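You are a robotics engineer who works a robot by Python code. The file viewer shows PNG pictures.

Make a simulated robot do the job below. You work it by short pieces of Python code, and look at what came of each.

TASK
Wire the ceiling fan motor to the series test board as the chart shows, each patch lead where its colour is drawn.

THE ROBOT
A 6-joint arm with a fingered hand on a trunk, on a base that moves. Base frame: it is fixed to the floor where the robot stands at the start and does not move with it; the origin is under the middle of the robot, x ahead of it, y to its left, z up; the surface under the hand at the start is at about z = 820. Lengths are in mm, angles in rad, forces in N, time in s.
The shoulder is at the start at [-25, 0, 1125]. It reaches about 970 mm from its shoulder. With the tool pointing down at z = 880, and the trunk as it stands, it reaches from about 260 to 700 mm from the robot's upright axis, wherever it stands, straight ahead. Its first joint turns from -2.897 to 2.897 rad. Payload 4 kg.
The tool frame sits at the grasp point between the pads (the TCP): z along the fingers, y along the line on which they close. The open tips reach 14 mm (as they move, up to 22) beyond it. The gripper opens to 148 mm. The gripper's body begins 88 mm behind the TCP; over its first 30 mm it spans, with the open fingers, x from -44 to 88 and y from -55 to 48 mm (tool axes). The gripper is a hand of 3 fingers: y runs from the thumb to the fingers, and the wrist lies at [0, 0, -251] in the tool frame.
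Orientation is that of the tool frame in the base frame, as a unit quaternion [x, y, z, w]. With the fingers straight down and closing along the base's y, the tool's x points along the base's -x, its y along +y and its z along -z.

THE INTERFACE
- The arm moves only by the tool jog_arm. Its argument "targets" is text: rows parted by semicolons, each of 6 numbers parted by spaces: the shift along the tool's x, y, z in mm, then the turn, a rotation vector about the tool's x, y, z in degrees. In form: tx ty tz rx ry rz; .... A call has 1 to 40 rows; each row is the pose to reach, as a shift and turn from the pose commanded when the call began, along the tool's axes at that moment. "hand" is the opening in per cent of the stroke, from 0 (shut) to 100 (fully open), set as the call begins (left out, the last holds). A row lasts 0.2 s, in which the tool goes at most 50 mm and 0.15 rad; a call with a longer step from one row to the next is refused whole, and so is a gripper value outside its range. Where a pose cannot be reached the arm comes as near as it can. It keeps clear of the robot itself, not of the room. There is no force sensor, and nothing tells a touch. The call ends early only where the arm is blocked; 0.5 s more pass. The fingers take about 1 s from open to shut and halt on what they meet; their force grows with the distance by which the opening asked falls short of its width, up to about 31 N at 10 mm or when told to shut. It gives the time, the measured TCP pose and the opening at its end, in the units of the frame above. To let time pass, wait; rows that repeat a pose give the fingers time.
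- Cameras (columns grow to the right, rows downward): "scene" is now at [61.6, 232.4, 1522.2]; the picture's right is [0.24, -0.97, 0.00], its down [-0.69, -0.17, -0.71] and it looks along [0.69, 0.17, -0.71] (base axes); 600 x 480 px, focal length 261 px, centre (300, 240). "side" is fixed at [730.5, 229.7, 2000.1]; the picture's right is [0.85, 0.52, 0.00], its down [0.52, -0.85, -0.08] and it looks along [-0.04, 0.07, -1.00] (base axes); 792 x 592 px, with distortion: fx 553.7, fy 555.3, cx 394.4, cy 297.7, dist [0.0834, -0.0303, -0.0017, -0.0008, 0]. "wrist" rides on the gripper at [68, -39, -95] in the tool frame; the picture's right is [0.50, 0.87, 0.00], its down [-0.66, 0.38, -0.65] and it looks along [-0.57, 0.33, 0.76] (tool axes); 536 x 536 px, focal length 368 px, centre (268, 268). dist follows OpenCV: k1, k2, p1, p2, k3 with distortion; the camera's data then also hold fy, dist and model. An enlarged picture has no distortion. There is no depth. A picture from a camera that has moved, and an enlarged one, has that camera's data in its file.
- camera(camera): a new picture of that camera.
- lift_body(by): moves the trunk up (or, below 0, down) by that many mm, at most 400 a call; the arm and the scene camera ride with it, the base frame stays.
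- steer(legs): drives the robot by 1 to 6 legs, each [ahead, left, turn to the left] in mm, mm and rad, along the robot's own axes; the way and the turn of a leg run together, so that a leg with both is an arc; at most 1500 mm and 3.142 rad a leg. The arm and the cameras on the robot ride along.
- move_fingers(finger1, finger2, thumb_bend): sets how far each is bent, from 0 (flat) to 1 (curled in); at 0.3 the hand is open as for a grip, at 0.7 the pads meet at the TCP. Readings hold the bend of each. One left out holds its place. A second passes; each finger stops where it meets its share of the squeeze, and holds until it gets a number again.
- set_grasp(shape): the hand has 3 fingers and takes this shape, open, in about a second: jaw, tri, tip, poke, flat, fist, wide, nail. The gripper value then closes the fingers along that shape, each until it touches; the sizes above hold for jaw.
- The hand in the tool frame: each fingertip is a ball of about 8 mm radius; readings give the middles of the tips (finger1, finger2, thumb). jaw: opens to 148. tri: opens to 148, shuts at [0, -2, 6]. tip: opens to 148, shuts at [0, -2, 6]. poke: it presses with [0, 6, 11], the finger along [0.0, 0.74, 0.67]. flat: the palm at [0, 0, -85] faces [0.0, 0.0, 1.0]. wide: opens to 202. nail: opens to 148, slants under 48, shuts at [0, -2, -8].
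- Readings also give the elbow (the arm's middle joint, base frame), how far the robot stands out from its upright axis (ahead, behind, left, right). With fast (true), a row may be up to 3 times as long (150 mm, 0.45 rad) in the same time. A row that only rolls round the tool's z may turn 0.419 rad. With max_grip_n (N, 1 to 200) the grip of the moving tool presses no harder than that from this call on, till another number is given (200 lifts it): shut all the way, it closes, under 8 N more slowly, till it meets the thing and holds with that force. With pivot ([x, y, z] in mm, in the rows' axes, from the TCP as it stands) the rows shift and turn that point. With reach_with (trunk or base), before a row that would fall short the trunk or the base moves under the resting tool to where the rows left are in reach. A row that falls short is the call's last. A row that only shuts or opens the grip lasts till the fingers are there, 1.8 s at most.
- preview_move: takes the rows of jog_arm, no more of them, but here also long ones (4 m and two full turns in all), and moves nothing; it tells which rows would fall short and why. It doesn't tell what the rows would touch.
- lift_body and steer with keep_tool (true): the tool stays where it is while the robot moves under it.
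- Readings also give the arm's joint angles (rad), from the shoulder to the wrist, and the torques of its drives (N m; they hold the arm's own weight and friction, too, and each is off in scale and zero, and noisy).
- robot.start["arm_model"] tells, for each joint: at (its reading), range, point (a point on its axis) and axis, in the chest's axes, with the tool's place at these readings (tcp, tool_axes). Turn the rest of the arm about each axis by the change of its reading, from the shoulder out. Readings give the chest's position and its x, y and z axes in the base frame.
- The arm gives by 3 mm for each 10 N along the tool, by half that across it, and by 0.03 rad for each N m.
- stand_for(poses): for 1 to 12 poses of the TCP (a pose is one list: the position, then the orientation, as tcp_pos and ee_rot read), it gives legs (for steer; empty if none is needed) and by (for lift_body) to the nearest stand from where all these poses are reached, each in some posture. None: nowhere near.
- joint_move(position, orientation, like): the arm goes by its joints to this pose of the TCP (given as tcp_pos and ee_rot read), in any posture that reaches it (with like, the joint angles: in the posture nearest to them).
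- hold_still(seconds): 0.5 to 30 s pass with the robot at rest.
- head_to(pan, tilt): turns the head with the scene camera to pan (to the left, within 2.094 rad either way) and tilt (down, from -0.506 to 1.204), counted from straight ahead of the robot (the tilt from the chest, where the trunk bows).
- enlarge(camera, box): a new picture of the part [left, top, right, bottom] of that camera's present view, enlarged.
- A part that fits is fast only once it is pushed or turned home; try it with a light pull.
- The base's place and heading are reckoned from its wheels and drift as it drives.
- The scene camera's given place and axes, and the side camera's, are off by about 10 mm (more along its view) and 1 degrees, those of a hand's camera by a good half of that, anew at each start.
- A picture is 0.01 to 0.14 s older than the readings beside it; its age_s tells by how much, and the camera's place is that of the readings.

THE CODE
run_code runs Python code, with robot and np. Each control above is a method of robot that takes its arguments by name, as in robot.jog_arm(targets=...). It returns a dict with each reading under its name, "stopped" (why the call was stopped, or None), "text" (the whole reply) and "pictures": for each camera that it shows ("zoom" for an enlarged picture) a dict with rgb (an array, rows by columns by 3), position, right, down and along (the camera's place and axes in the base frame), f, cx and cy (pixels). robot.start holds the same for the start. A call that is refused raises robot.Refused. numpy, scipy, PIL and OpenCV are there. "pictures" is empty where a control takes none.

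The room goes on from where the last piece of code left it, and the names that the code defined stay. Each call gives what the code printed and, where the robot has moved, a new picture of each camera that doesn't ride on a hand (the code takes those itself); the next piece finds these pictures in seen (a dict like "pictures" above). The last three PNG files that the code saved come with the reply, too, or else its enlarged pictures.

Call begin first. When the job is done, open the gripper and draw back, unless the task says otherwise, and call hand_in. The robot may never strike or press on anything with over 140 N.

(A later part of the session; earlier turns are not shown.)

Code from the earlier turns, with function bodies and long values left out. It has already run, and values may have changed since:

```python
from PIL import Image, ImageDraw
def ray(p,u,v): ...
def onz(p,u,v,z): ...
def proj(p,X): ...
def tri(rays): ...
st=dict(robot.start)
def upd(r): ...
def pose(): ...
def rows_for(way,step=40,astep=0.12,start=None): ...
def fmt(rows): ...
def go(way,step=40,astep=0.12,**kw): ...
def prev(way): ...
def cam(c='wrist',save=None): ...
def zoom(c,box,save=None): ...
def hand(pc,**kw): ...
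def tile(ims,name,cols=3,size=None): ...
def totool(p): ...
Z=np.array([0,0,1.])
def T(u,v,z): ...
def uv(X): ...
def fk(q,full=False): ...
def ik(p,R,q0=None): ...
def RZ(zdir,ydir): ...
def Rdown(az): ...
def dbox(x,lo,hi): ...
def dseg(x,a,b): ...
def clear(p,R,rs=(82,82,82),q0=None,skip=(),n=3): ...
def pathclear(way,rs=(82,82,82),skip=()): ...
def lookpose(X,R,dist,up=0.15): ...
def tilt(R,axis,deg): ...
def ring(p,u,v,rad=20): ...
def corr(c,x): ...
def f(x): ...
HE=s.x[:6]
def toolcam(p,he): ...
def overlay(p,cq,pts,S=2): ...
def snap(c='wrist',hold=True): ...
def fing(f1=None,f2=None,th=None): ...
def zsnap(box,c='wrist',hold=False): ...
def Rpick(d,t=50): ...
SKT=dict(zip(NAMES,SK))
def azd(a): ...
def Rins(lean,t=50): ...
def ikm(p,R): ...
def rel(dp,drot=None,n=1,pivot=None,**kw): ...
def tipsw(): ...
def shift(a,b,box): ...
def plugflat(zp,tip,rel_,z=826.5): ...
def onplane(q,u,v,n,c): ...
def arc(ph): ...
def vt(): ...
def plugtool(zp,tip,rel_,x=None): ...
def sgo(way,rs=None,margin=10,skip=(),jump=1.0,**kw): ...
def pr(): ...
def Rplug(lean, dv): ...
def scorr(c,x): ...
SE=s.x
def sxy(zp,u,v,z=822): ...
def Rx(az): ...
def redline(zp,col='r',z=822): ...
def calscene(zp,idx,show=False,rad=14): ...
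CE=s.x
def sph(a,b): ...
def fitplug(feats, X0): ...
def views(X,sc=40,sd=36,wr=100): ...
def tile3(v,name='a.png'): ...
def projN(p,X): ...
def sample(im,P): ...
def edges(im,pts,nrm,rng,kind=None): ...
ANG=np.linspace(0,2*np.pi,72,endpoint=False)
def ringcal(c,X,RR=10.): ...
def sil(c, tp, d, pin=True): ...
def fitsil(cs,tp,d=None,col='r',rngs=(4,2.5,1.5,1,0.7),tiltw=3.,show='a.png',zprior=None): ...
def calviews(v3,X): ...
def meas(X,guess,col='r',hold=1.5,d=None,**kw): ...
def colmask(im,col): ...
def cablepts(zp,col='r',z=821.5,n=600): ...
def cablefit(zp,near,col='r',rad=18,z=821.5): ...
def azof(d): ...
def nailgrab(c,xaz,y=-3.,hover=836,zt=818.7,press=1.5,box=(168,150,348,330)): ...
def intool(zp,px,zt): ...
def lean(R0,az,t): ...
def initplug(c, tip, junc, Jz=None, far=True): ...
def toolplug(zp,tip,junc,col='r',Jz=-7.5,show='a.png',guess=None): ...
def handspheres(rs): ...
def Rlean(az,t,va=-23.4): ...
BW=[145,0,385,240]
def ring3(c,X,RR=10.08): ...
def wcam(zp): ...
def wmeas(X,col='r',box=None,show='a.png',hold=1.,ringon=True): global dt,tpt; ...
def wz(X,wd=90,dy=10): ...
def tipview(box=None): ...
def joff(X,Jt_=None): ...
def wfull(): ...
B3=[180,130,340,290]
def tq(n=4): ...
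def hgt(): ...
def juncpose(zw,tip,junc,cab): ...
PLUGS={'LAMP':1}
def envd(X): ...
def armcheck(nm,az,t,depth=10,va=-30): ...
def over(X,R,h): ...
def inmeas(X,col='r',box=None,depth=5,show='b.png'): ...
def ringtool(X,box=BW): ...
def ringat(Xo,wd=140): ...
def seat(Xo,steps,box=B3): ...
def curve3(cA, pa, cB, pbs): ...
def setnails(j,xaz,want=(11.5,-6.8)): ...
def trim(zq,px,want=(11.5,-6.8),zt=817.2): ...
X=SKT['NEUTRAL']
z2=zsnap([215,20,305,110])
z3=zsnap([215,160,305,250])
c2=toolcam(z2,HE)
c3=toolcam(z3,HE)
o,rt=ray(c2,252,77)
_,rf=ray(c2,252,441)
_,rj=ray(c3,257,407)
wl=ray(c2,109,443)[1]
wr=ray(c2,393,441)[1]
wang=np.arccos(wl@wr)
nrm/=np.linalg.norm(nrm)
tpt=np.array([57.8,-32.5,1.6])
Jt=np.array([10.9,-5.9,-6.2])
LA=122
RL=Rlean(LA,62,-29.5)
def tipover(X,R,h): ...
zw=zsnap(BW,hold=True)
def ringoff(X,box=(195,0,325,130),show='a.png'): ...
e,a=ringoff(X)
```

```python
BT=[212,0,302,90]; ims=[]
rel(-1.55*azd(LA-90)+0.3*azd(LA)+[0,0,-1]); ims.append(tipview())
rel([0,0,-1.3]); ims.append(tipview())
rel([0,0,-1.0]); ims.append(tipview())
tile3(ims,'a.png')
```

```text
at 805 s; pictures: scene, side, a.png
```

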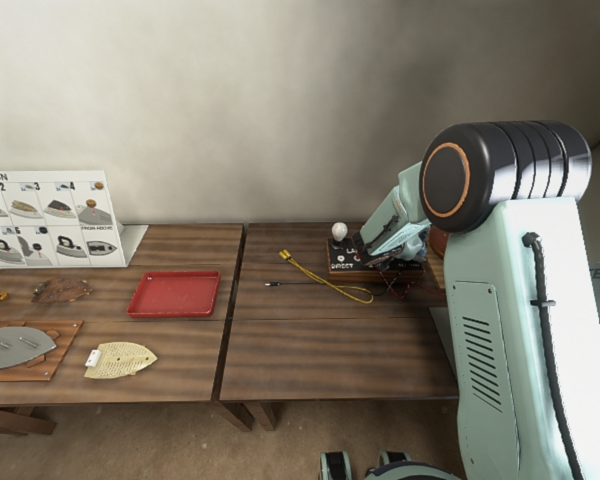

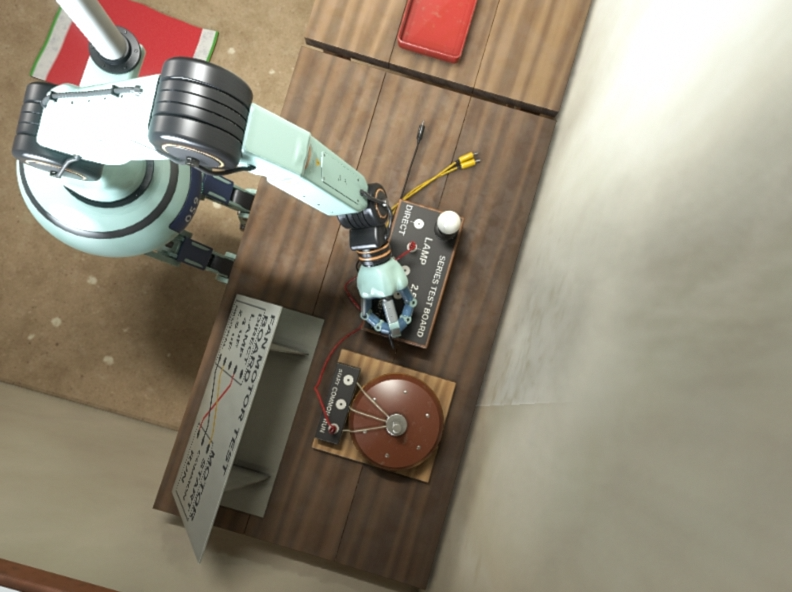

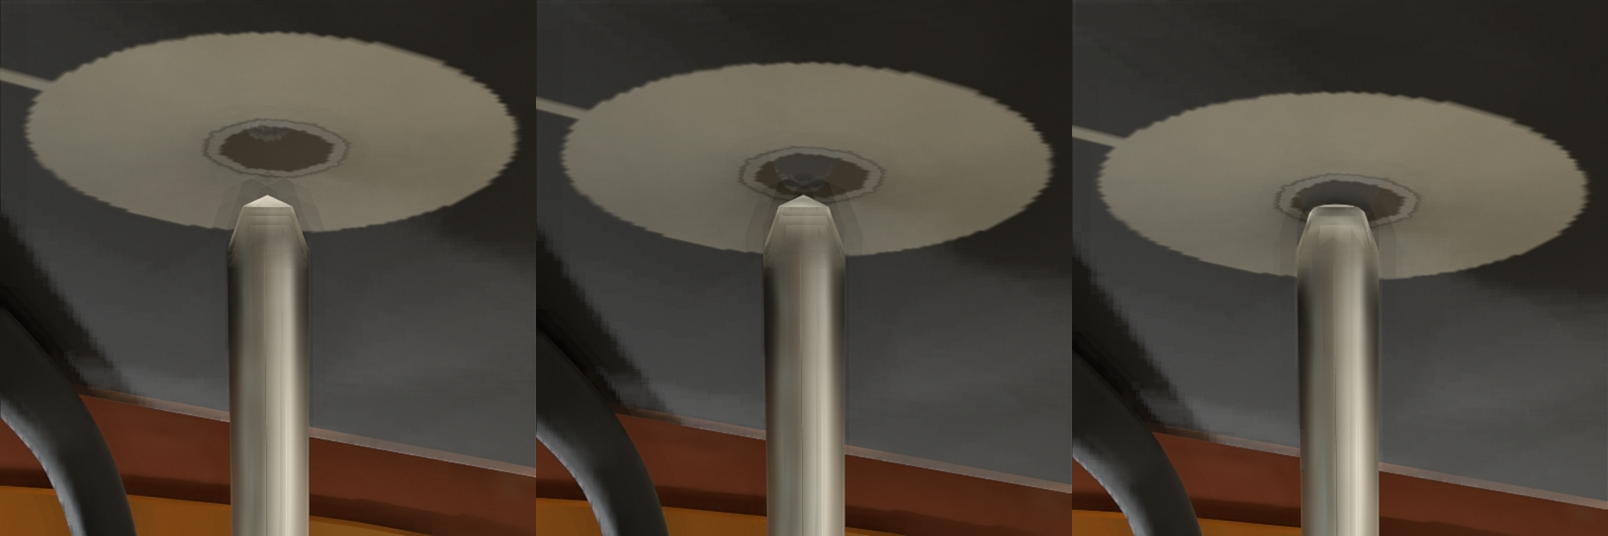

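```python
ims=[]
rel(0.4*azd(LA-90)+0.9*azd(LA)+[0,0,-2.3]); ims.append(tipview())
B2=[140,10,380,250]
rel(6*azd(LA),n=3); ims.append(zsnap(B2,hold=True))
rel(6*azd(LA)+[0,0,0.3],n=3); o,zw=joff(X); ims.append(zw)
tile3(ims,'a.png')
```

```text
ring off [-1.8  0.5  0.9] n 68 med 0.008
junction-ring [ 2.9 -5.2 49.4]
at 810 s; pictures: scene, side, a.png
```

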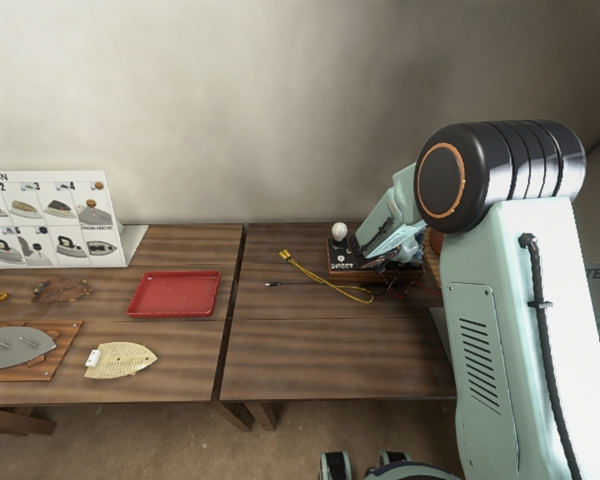

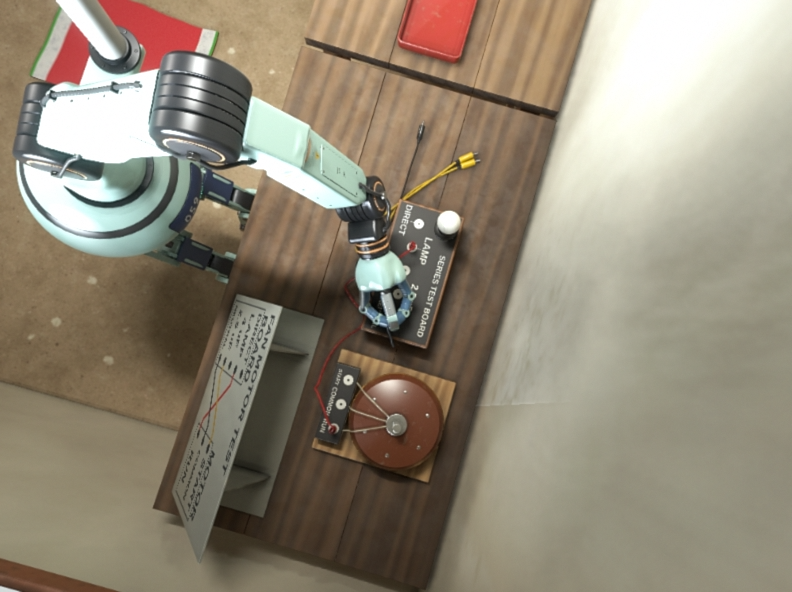

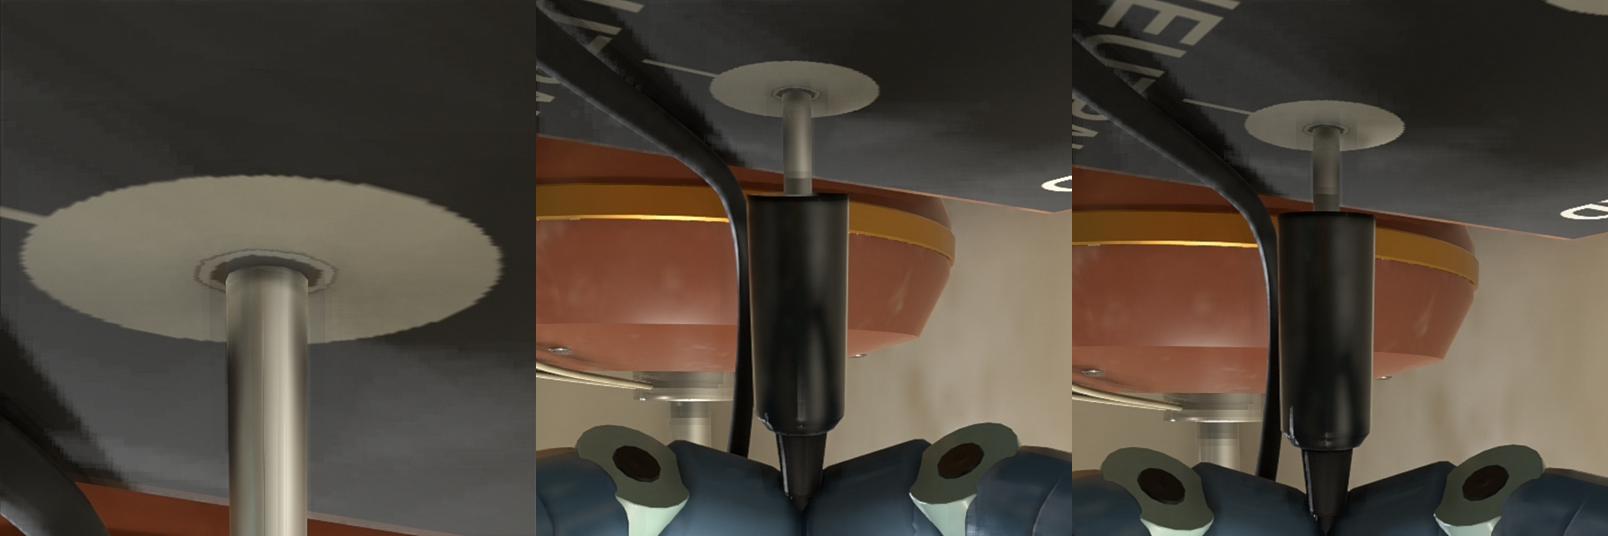

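```python
rel(np.r_[-o[:2]*0.85,0],n=3); ims=[zsnap(B2,hold=True)]
for i in range(2):
    rel([0,0,-2.5]); ims.append(zsnap(B2,hold=True))
tile3(ims,'a.png'); o,zw=joff(X); P,R=pose(); print(clear(P,R,(8,8,9),np.array(st['joint angles']),n=3)[2])
```

```text
ring off [-1.6  0.2  1. ] n 70 med 0.002
junction-ring [ 0.3 -0.7 45.4]
[(10.9, 'cam', 'board'), (37.8, 'kn', 'board'), (38.1, 'kn', 'board')]
at 813 s; pictures: scene, side, a.png
```

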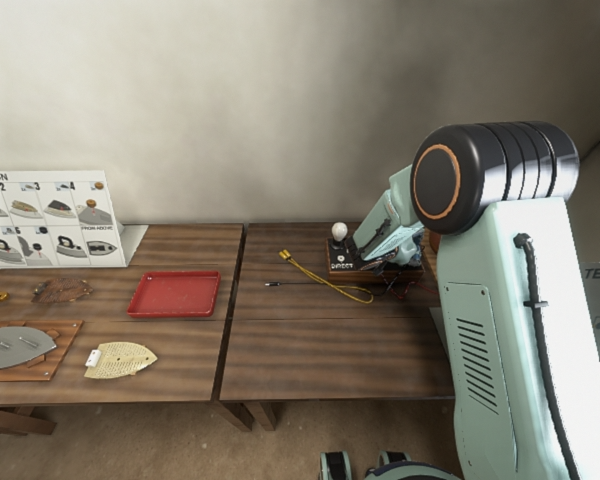

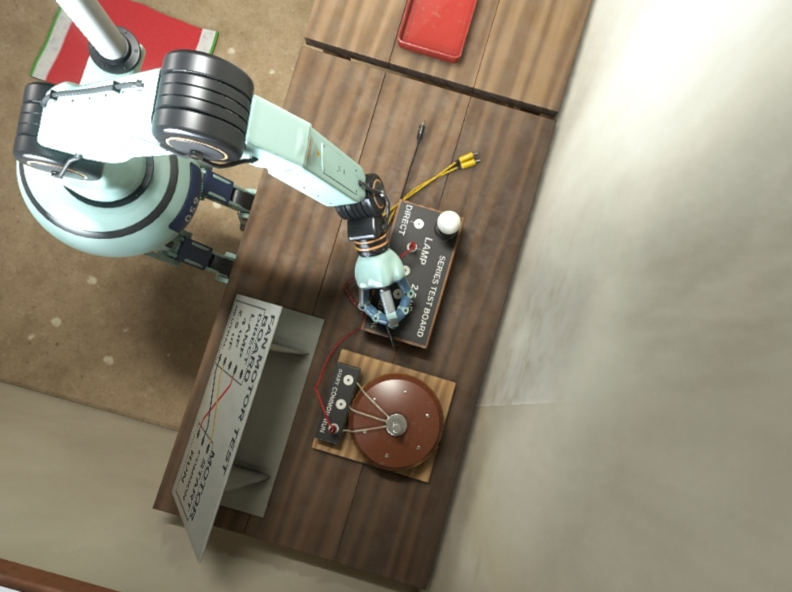

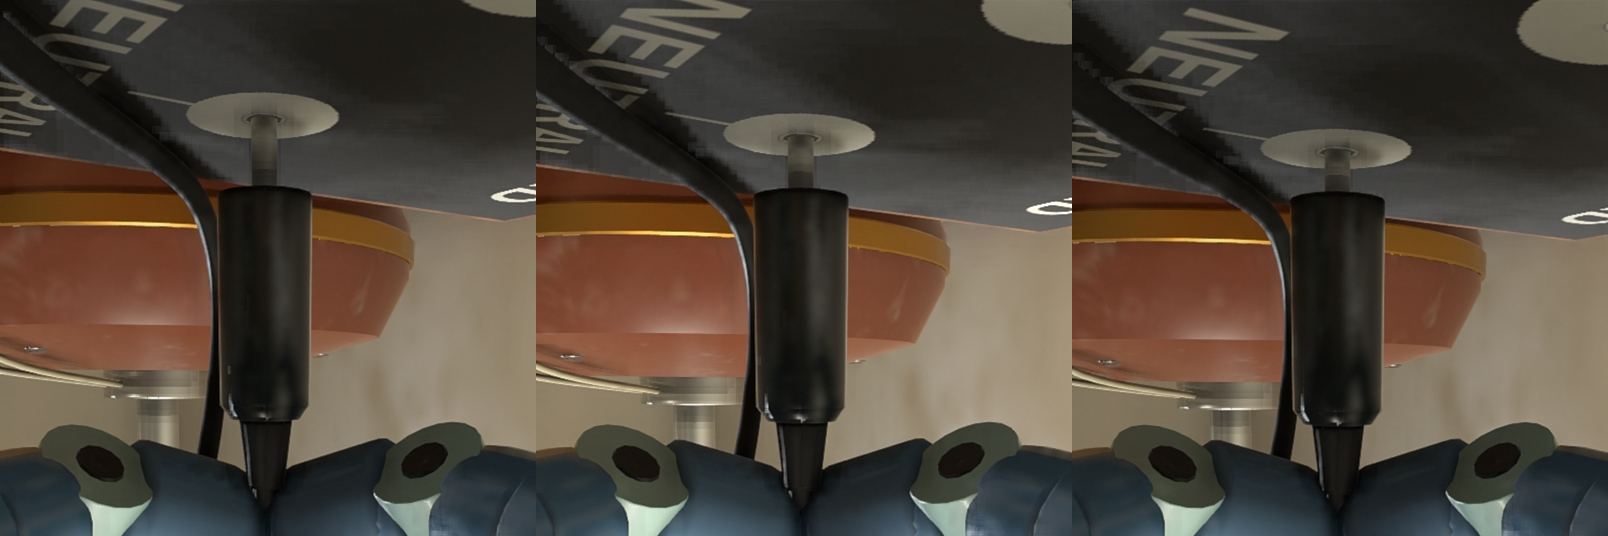

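```python
rel([0,0,-1.8]); ims=[zsnap(B2,hold=True)]
hand(14); ims.append(zsnap(B2,hold=True))
P,R=pose(); rel(R.apply([0,0,-20])+[0,0,6],n=4); ims.append(wfull())
P,R=pose()
sgo([(P+[0,0,70],R),(X+[0,0,150],Rx(100))],step=20,astep=0.08,margin=5)
upd(robot.set_grasp(shape='tip')); hand(20,max_grip_n=200)
tile3(ims,'a.png'); tile3([wfull(),zsnap([160,20,360,220])],'b.png')
```

```text
nail 14 w 21.4 [0.7, 0.7, 0.57] [[16.3, 9.0, -8.4], [-17.5, 8.9, -8.4], [-0.3, -18.9, -8.3]]
check ((77.3, 'cam', 'plugLAMP'), np.float64(0.0), np.float64(0.5), [0.21, 0.52, 0.0, 1.37, 0.03, 1.12, -0.4])
at [ 716.4  266.7 1030.8] err [ 1.8  1.1 -0.1] ang 0.005 w 21.3 q [0.204, 0.527, 0.0, 1.368, 0.028, 1.121, -0.396]
tip 20 w 30.4 [0.64, 0.64, 0.61] [[16.9, 9.5, 5.3], [-16.9, 10.6, 4.6], [-0.6, -22.3, 5.0]]
at 825 s; pictures: scene, side, a.png, b.png
```

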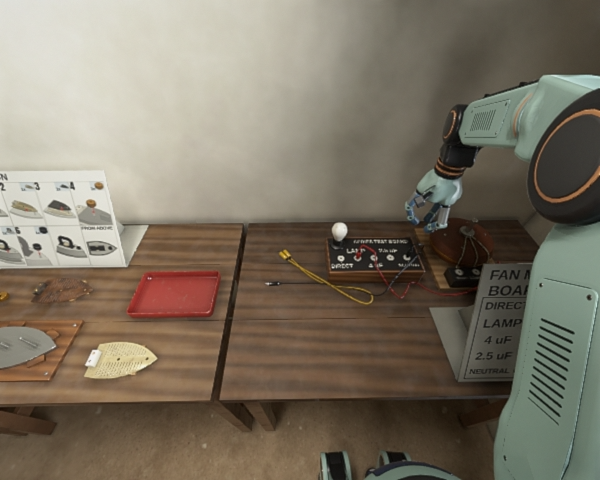

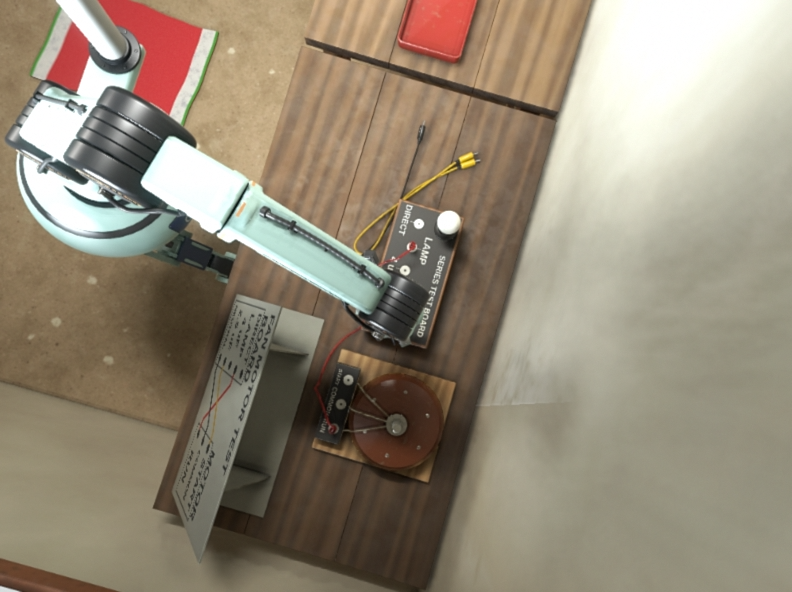

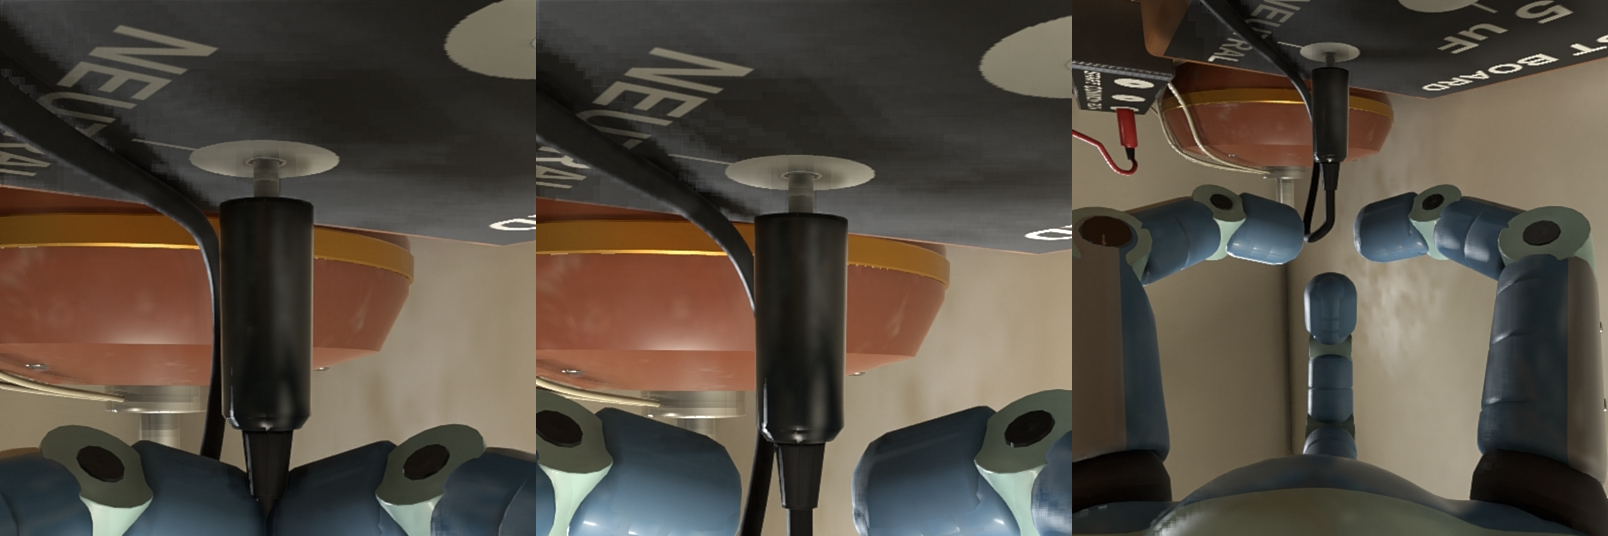

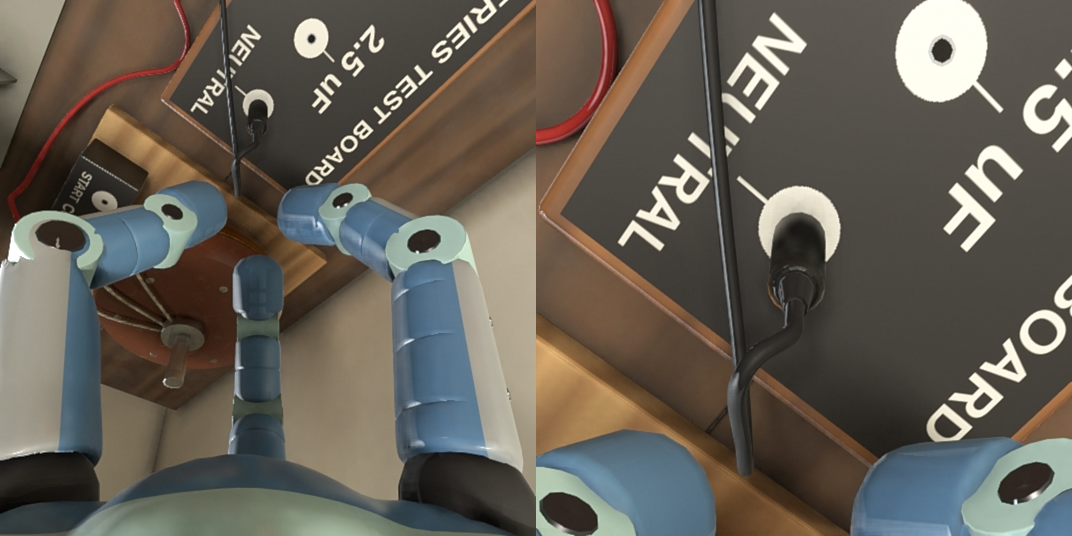

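```python
def chuckdown(X,xaz,op=20):
    RV=Rx(xaz)
    sgo([(X+[0,0,140],RV),(X+[0,0,90],RV)],step=15,margin=5)
    t,zw=ringtool(X); ims=[wfull()]
    P,R=pose(); rel(R.apply([t[0]*0.7,t[1]*0.7,0])+[0,0,-(t[2]-58)],n=5); ims.append(wfull())
    return ims
ims=chuckdown(X,138)
rel([0,0,-24],n=5); t,zw=ringtool(X,B3); ims+=[zw]; print(st['joint torques']); pr()
tile3(ims,'a.png')
```

```text
check ((75.9, 'tip', 'board'), np.float64(0.0), np.float64(0.22), [0.2, 0.59, 0.0, 1.44, 0.03, 0.98, -1.06])
at [714.5 265.  969.9] err [-0.1 -0.6 -1. ] ang 0.005 w 31.2 q [0.202, 0.588, 0.0, 1.442, 0.028, 0.983, -1.058]
ring off [-1.6  0.   2.1] n 53 med 0.001
ring in tool [ 1.5  0.1 87.2]
ring off [-1.9  0.1  1.9] n 53 med 0.056
ring in tool [-0.5 -1.6 35.2]
[0.93, -21.91, 0.46, -6.26, -0.08, -0.02, -0.08]
[757.7  74.8 918. ] [[20.1, 11.7, 5.2], [-19.7, 10.2, 5.4], [0.0, -22.5, 5.3]] [912.7 912.6 912.8] 31.2
at 831 s; pictures: scene, side, a.png
```

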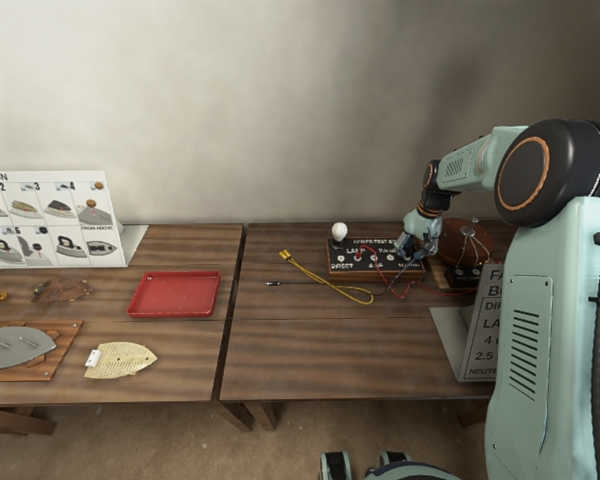

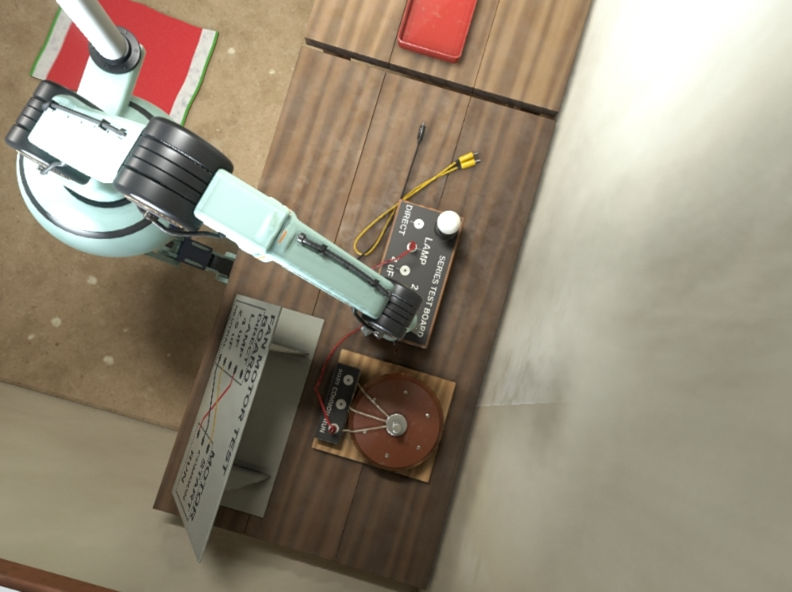

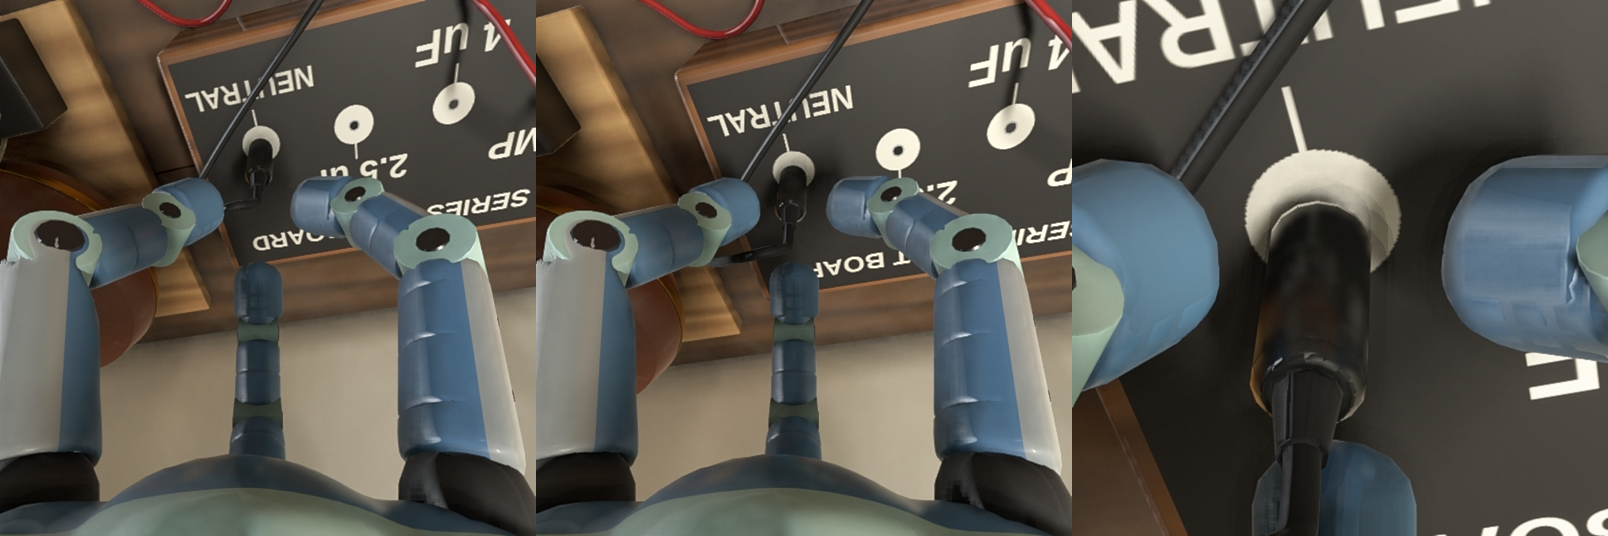

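```python
def gripcentre():
    t=np.array(st['fingertips'])[:,:2]; A=2*(t[1:]-t[0]); b=(t[1:]**2).sum(1)-(t[0]**2).sum(); return np.linalg.solve(A,b)
def chuckgrip(t,Xo,z=32.):
    P,R=pose(); o0=ringat(Xo); off=t-o0; off[2]=0   # own ring = neighbour + off (tool frame)
    v_=R.apply([t[0],t[1],0]); v_[2]=z-t[2]; rel(v_)
    print('free',ringat(Xo)+off,st['joint torques'][:4])
    hand(0,max_grip_n=25); o=ringat(Xo)+off; g=gripcentre(); print('own ring',o,'grip centre',g,st['joint torques'][:4])
    e=o[:2]-g
    if np.linalg.norm(e)>0.8:
        v_=R.apply([e[0],e[1],0]); v_[2]=0; rel(v_); print('own ring',ringat(Xo)+off,'grip centre',gripcentre(),st['joint torques'][:4])
    return off
off=chuckgrip(t,SKT['2.5uF'])
ims=seat(SKT['2.5uF'],[-2.5,-2.5,-2.5,-2,-2])
tile(ims,'a.png',3,size=400)
```

```text
free [ 0.1  0.5 32.2] [0.58, -21.78, 0.03, -6.41]
tip 0 w 8.0 [0.69, 0.68, 0.68] [[9.4, 4.7, 4.5], [-10.9, 6.2, 6.2], [-0.5, -9.9, 4.6]]
own ring [ 0.3  0.4 32.2] grip centre [-1.1  1.1] [1.15, -23.88, -0.57, -6.95]
own ring [-0.8  1.3 32.3] grip centre [-0.8  1.3] [0.55, -23.3, 0.16, -6.24]
-2.5 [32.9 38.1 31.9] [0.83, -20.26, -0.32, -4.67]
-2.5 [33.1 37.9 30.2] [0.65, -18.57, -0.01, -4.46]
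-2.5 [33.  37.9 29.1] [0.72, -17.19, -0.26, -3.17]
-2 [33.1 37.8 28.1] [0.36, -15.97, -0.33, -2.64]
-2 [32.8 38.1 25.1] [0.91, -16.81, -0.13, -2.76]
at 841 s; pictures: scene, side, a.png
```

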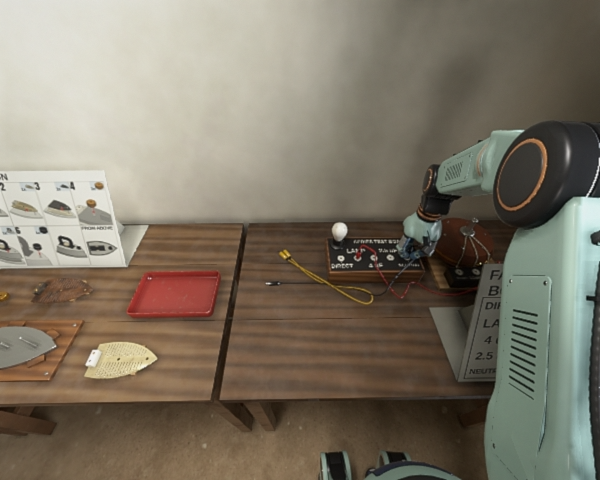

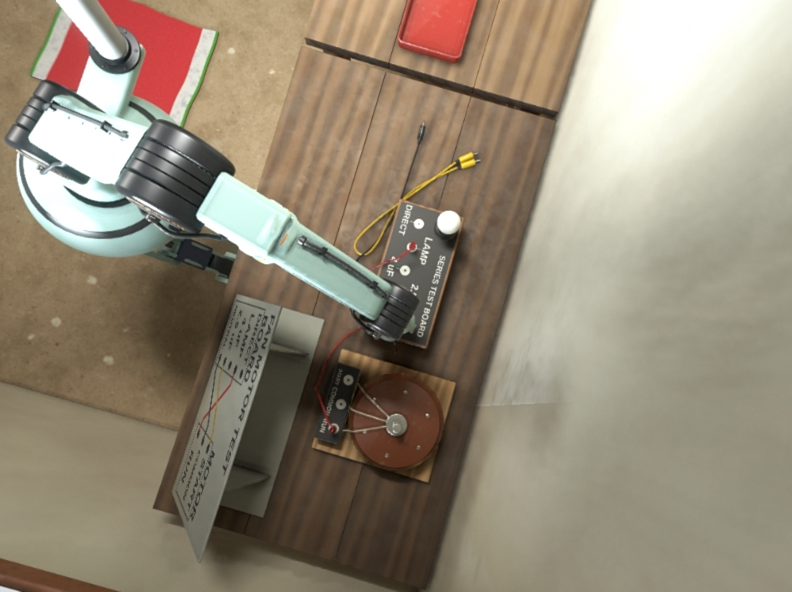

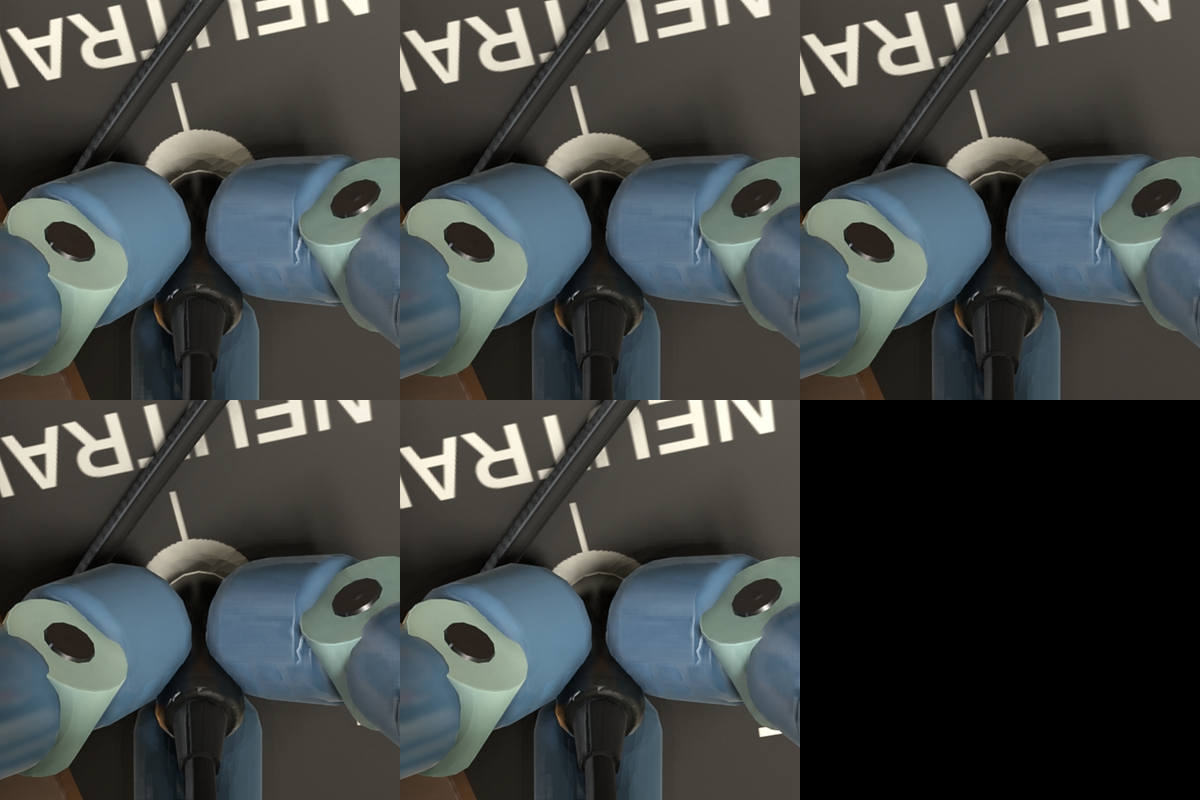

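```python
ims=seat(SKT['2.5uF'],[-2,-2,5,3,2,-5,-2,5])
hand(20); a=zsnap(B3,hold=True)
rel([0,0,70],n=8); b=wfull()
PLUGS['NEUTRAL']=1
P,R=pose(); sgo([(P+[0,0,70],R),(T(700,300,1060),Rx(80)),(T(640,560,1040),Rx(40))],step=25)
upd(robot.set_grasp(shape='nail')); hand(16)
tile3([a,b],'a.png'); z1=zsnap([330,105,500,275],'side'); z2=zsnap([255,235,405,315],'scene'); tile3([z1,z2],'b.png')
```

```text
-2 [33.1 38.  24.1] [0.69, -15.29, -0.22, -2.2]
-2 [33.2 38.  23.9] [0.71, -12.77, 0.29, -0.94]
5 [33.1 38.  24.5] [0.9, -19.09, 0.16, -4.12]
3 [32.9 38.1 24.9] [1.34, -22.33, -0.04, -5.48]
2 [32.8 38.2 25. ] [1.06, -23.91, -0.44, -6.16]
-5 [32.9 38.1 24.5] [1.07, -19.6, -0.32, -3.31]
-2 [32.9 38.2 24.3] [1.08, -16.61, -0.25, -3.04]
5 [32.8 38.2 24.9] [1.25, -22.62, -0.44, -5.54]
tip 20 w 29.8 [0.62, 0.62, 0.63] [[20.5, 12.3, 5.6], [-20.3, 12.5, 5.4], [0.2, -22.2, 6.2]]
check ((92.8, 'cam', 'chart'), np.float64(0.0), np.float64(0.3), [-0.72, 0.55, 0.0, 1.35, -0.1, 1.14, 1.62])
at [ 473.2  705.2 1043.5] err [-1.3 -0.5  3.5] ang 0.003 w 29.8 q [-0.719, 0.536, 0.0, 1.36, -0.094, 1.145, 1.621]
nail 16 w 23.0 [0.72, 0.72, 0.57] [[13.4, 8.7, -10.3], [-13.8, 7.9, -9.9], [-0.5, -19.7, -9.7]]
at 862 s; pictures: scene, side, a.png, b.png
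```

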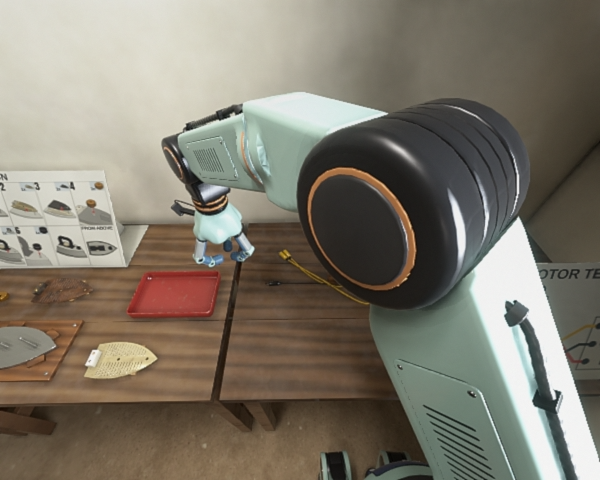

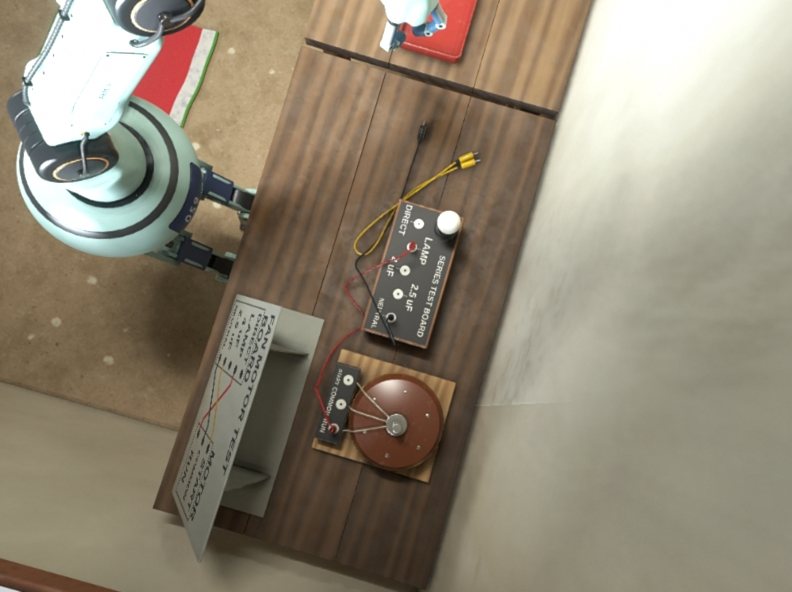

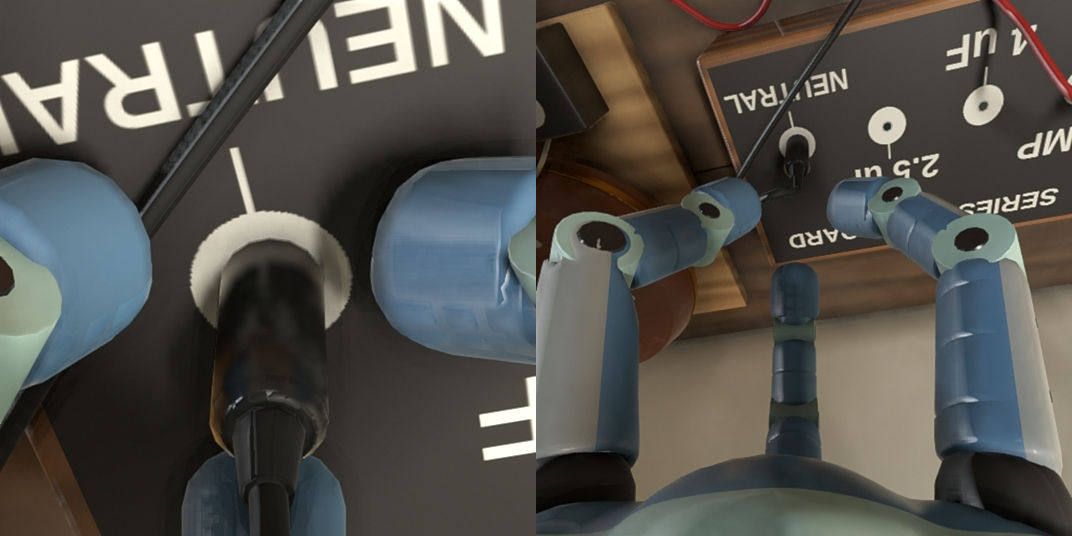

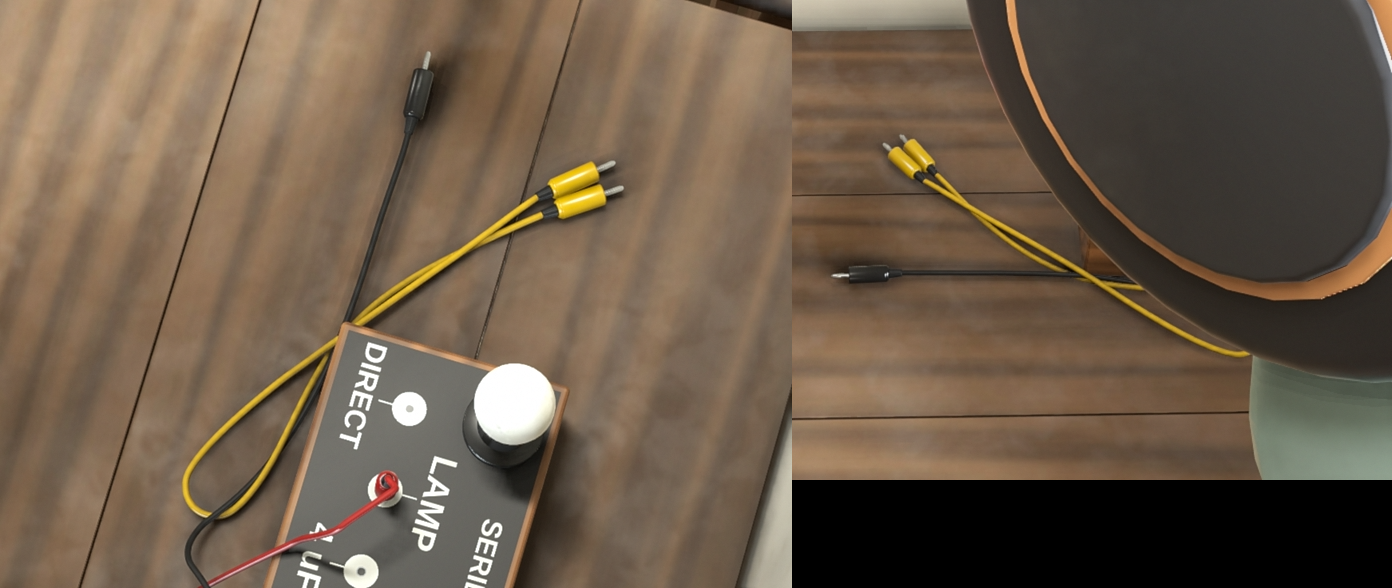

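```python
print(sxy(z1,537,197,825.5),sxy(z1,615,163,826),sxy(z1,543,215,825.5),sxy(z1,624,188,826),'k2',sxy(z1,409,133,825.5),sxy(z1,428,52,826))
sgo([(T(720,420,990),Rx(110)),(T(735,385,950),Rx(112))],step=20,margin=5)
zw=zsnap([130,0,430,300],hold=True); tile3([wfull(),zw],'a.png')
```

```text
[795.5 437.3 825.5] [836.  472.1 826. ] [802.3 427.4 825.5] [845.7 458.4 826. ] k2 [707.8 453.3 825.5] [704.4 506.5 826. ]
check ((55.0, 'kn', 'bulb'), np.float64(0.0), np.float64(0.25), [-0.36, 0.62, 0.0, 1.46, -0.06, 0.94, -0.0])
at [612.4 561.4 949.1] err [ 1.1  0.4 -0.9] ang 0.009 w 22.5 q [-0.353, 0.621, 0.0, 1.459, -0.051, 0.934, -0.012]
at 866 s; pictures: scene, side, a.png
```

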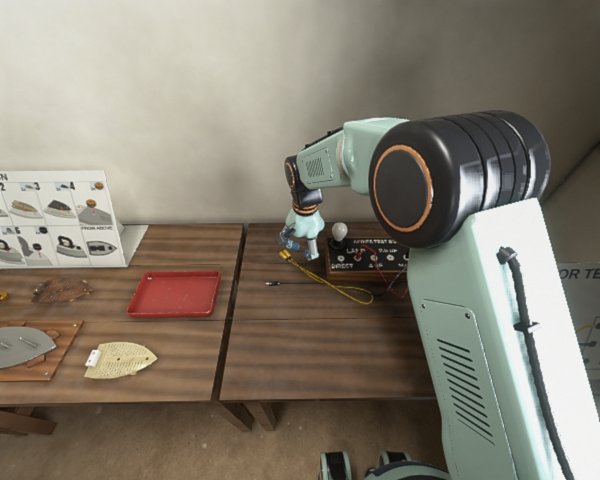

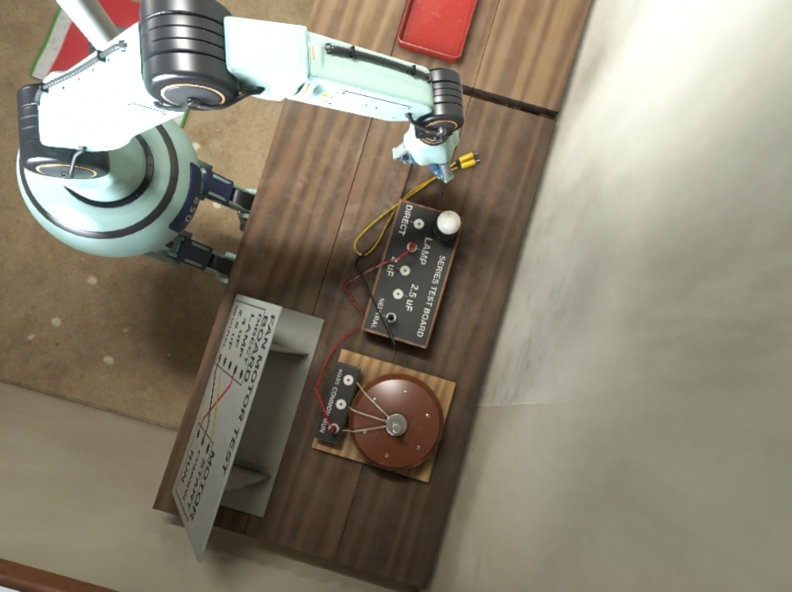

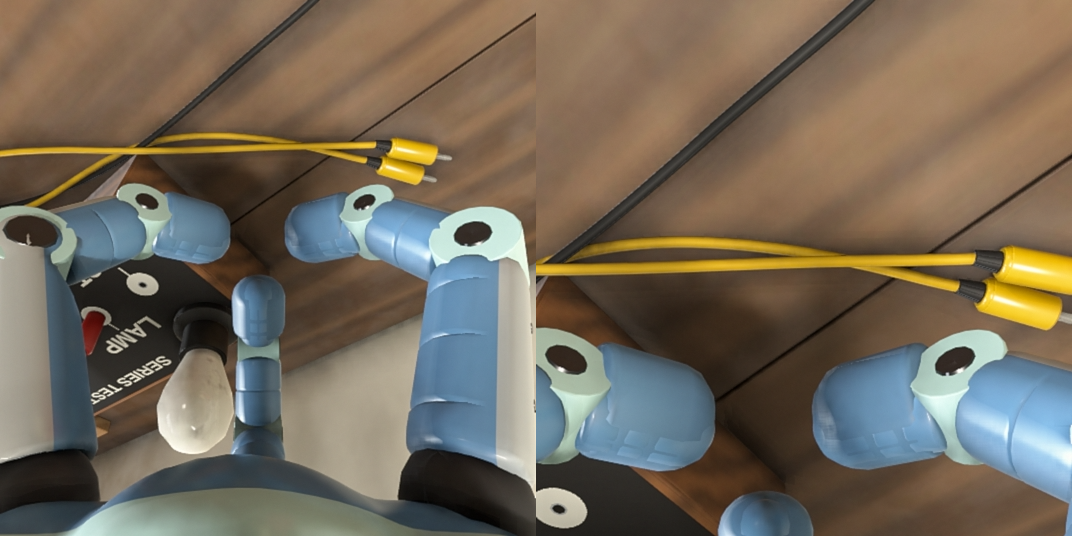

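```python
z3=zsnap([130,110,250,230]); 
cs_=scorr(z1,SE); cw=corr(zw,HE); cc=scorr(z2,CE)
y1w=[(440,259),(300,262),(150,266),(0,270)]; y2w=[(425,287),(300,260),(230,248),(160,242),(100,243),(45,254)]
for pa in [(510,217),(470,247),(440,268),(410,289),(380,309),(362,322)]: print('y1',pa,uv(curve3(cs_,pa,cw,y1w)),uv(curve3(cs_,pa,cc,[(128,178),(183,211),(245,245),(308,278),(380,320)])))
for pa in [(510,229),(440,260),(410,277),(380,298),(358,318)]: print('y2',pa,uv(curve3(cs_,pa,cw,y2w)))
tile3([zsnap([395,150,465,210],'side')],'a.png')
```

```text
y1 (510, 217) [783.1 420.6 824.6] [783.1 420.5 824.7]
y1 (470, 247) [764.8 395.4 823.8] [764.7 395.3 824.2]
y1 (440, 268) [750.6 376.7 824.9] [750.6 376.5 825.9]
y1 (410, 289) [736.4 358.2 826. ] [736.7 358.  827.7]
y1 (380, 309) [722.2 340.1 828. ] [722.4 339.3 830.3]
y1 (362, 322) [714.  329.1 828.1] [714.4 328.3 831.5]
y2 (510, 229) [785.1 413.3 823.9]
y2 (440, 260) [748.9 381.9 823.7]
y2 (410, 277) [734.3 366.4 823.1]
y2 (380, 298) [720.3 348.6 822.1]
y2 (358, 318) [710.9 332.5 822. ]
at 866 s; pictures: a.png
```

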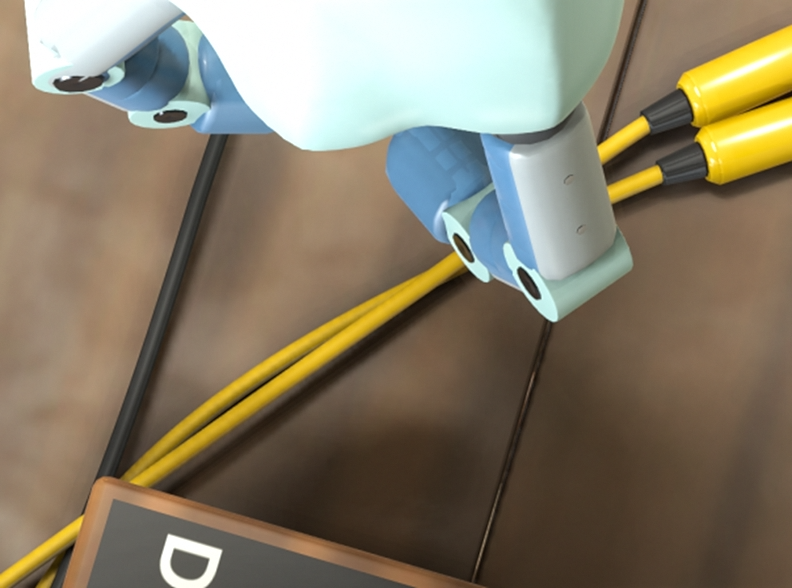

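```python
sgo([(T(750,440,990),Rx(60))],step=20,margin=5)
upd(robot.set_grasp(shape='poke')); print(st['fingertips'],st['bend'])
for xaz in (-50,-20,10,40,70,130,220):
    for t in (0,12):
        R=lean(Rx(xaz),200,t); p=T(855,470,834); q=ikm(p,R); print(xaz,t,None if q is None else np.round(q,2).tolist(), 'y az',round(azof(R.apply([0,1,0]))))
tile3([wfull(),zsnap([240,190,360,286],'scene')],'a.png')
```

```text
check ((63.1, 'kn', 'bulb'), np.float64(0.0), np.float64(0.25), [-0.44, 0.67, 0.0, 1.25, -0.06, 1.1, 0.98])
at [612.  618.1 989.4] err [ 0.3  0.1 -0.6] ang 0.01 w 22.5 q [-0.438, 0.663, 0.0, 1.257, -0.068, 1.103, 0.993]
[[15.3, 8.2, -30.3], [-14.8, 7.8, -30.2], [-0.1, 5.5, 6.0]] [0.78, 0.78, 0.94]
-50 0 None y az -140
-50 12 [-0.4, 1.06, 0.0, 0.95, -0.09, 0.8, 2.89] y az -140
-20 0 None y az -110
-20 12 [-0.4, 1.06, 0.0, 0.95, -0.09, 0.8, 2.37] y az -109
10 0 None y az -80
10 12 [-0.4, 1.06, 0.0, 0.95, -0.09, 0.8, 1.84] y az -80
40 0 None y az -50
40 12 [-0.4, 1.06, 0.0, 0.95, -0.09, 0.8, 1.32] y az -50
70 0 None y az -20
70 12 [-0.4, 1.06, 0.0, 0.95, -0.09, 0.8, 0.79] y az -21
130 0 None y az 40
130 12 [-0.4, 1.06, 0.0, 0.95, -0.09, 0.8, -0.25] y az 40
220 0 None y az 130
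220 12 [-0.4, 1.06, 0.0, 0.95, -0.09, 0.8, -1.82] y az 130
at 870 s; pictures: scene, side, a.png
```

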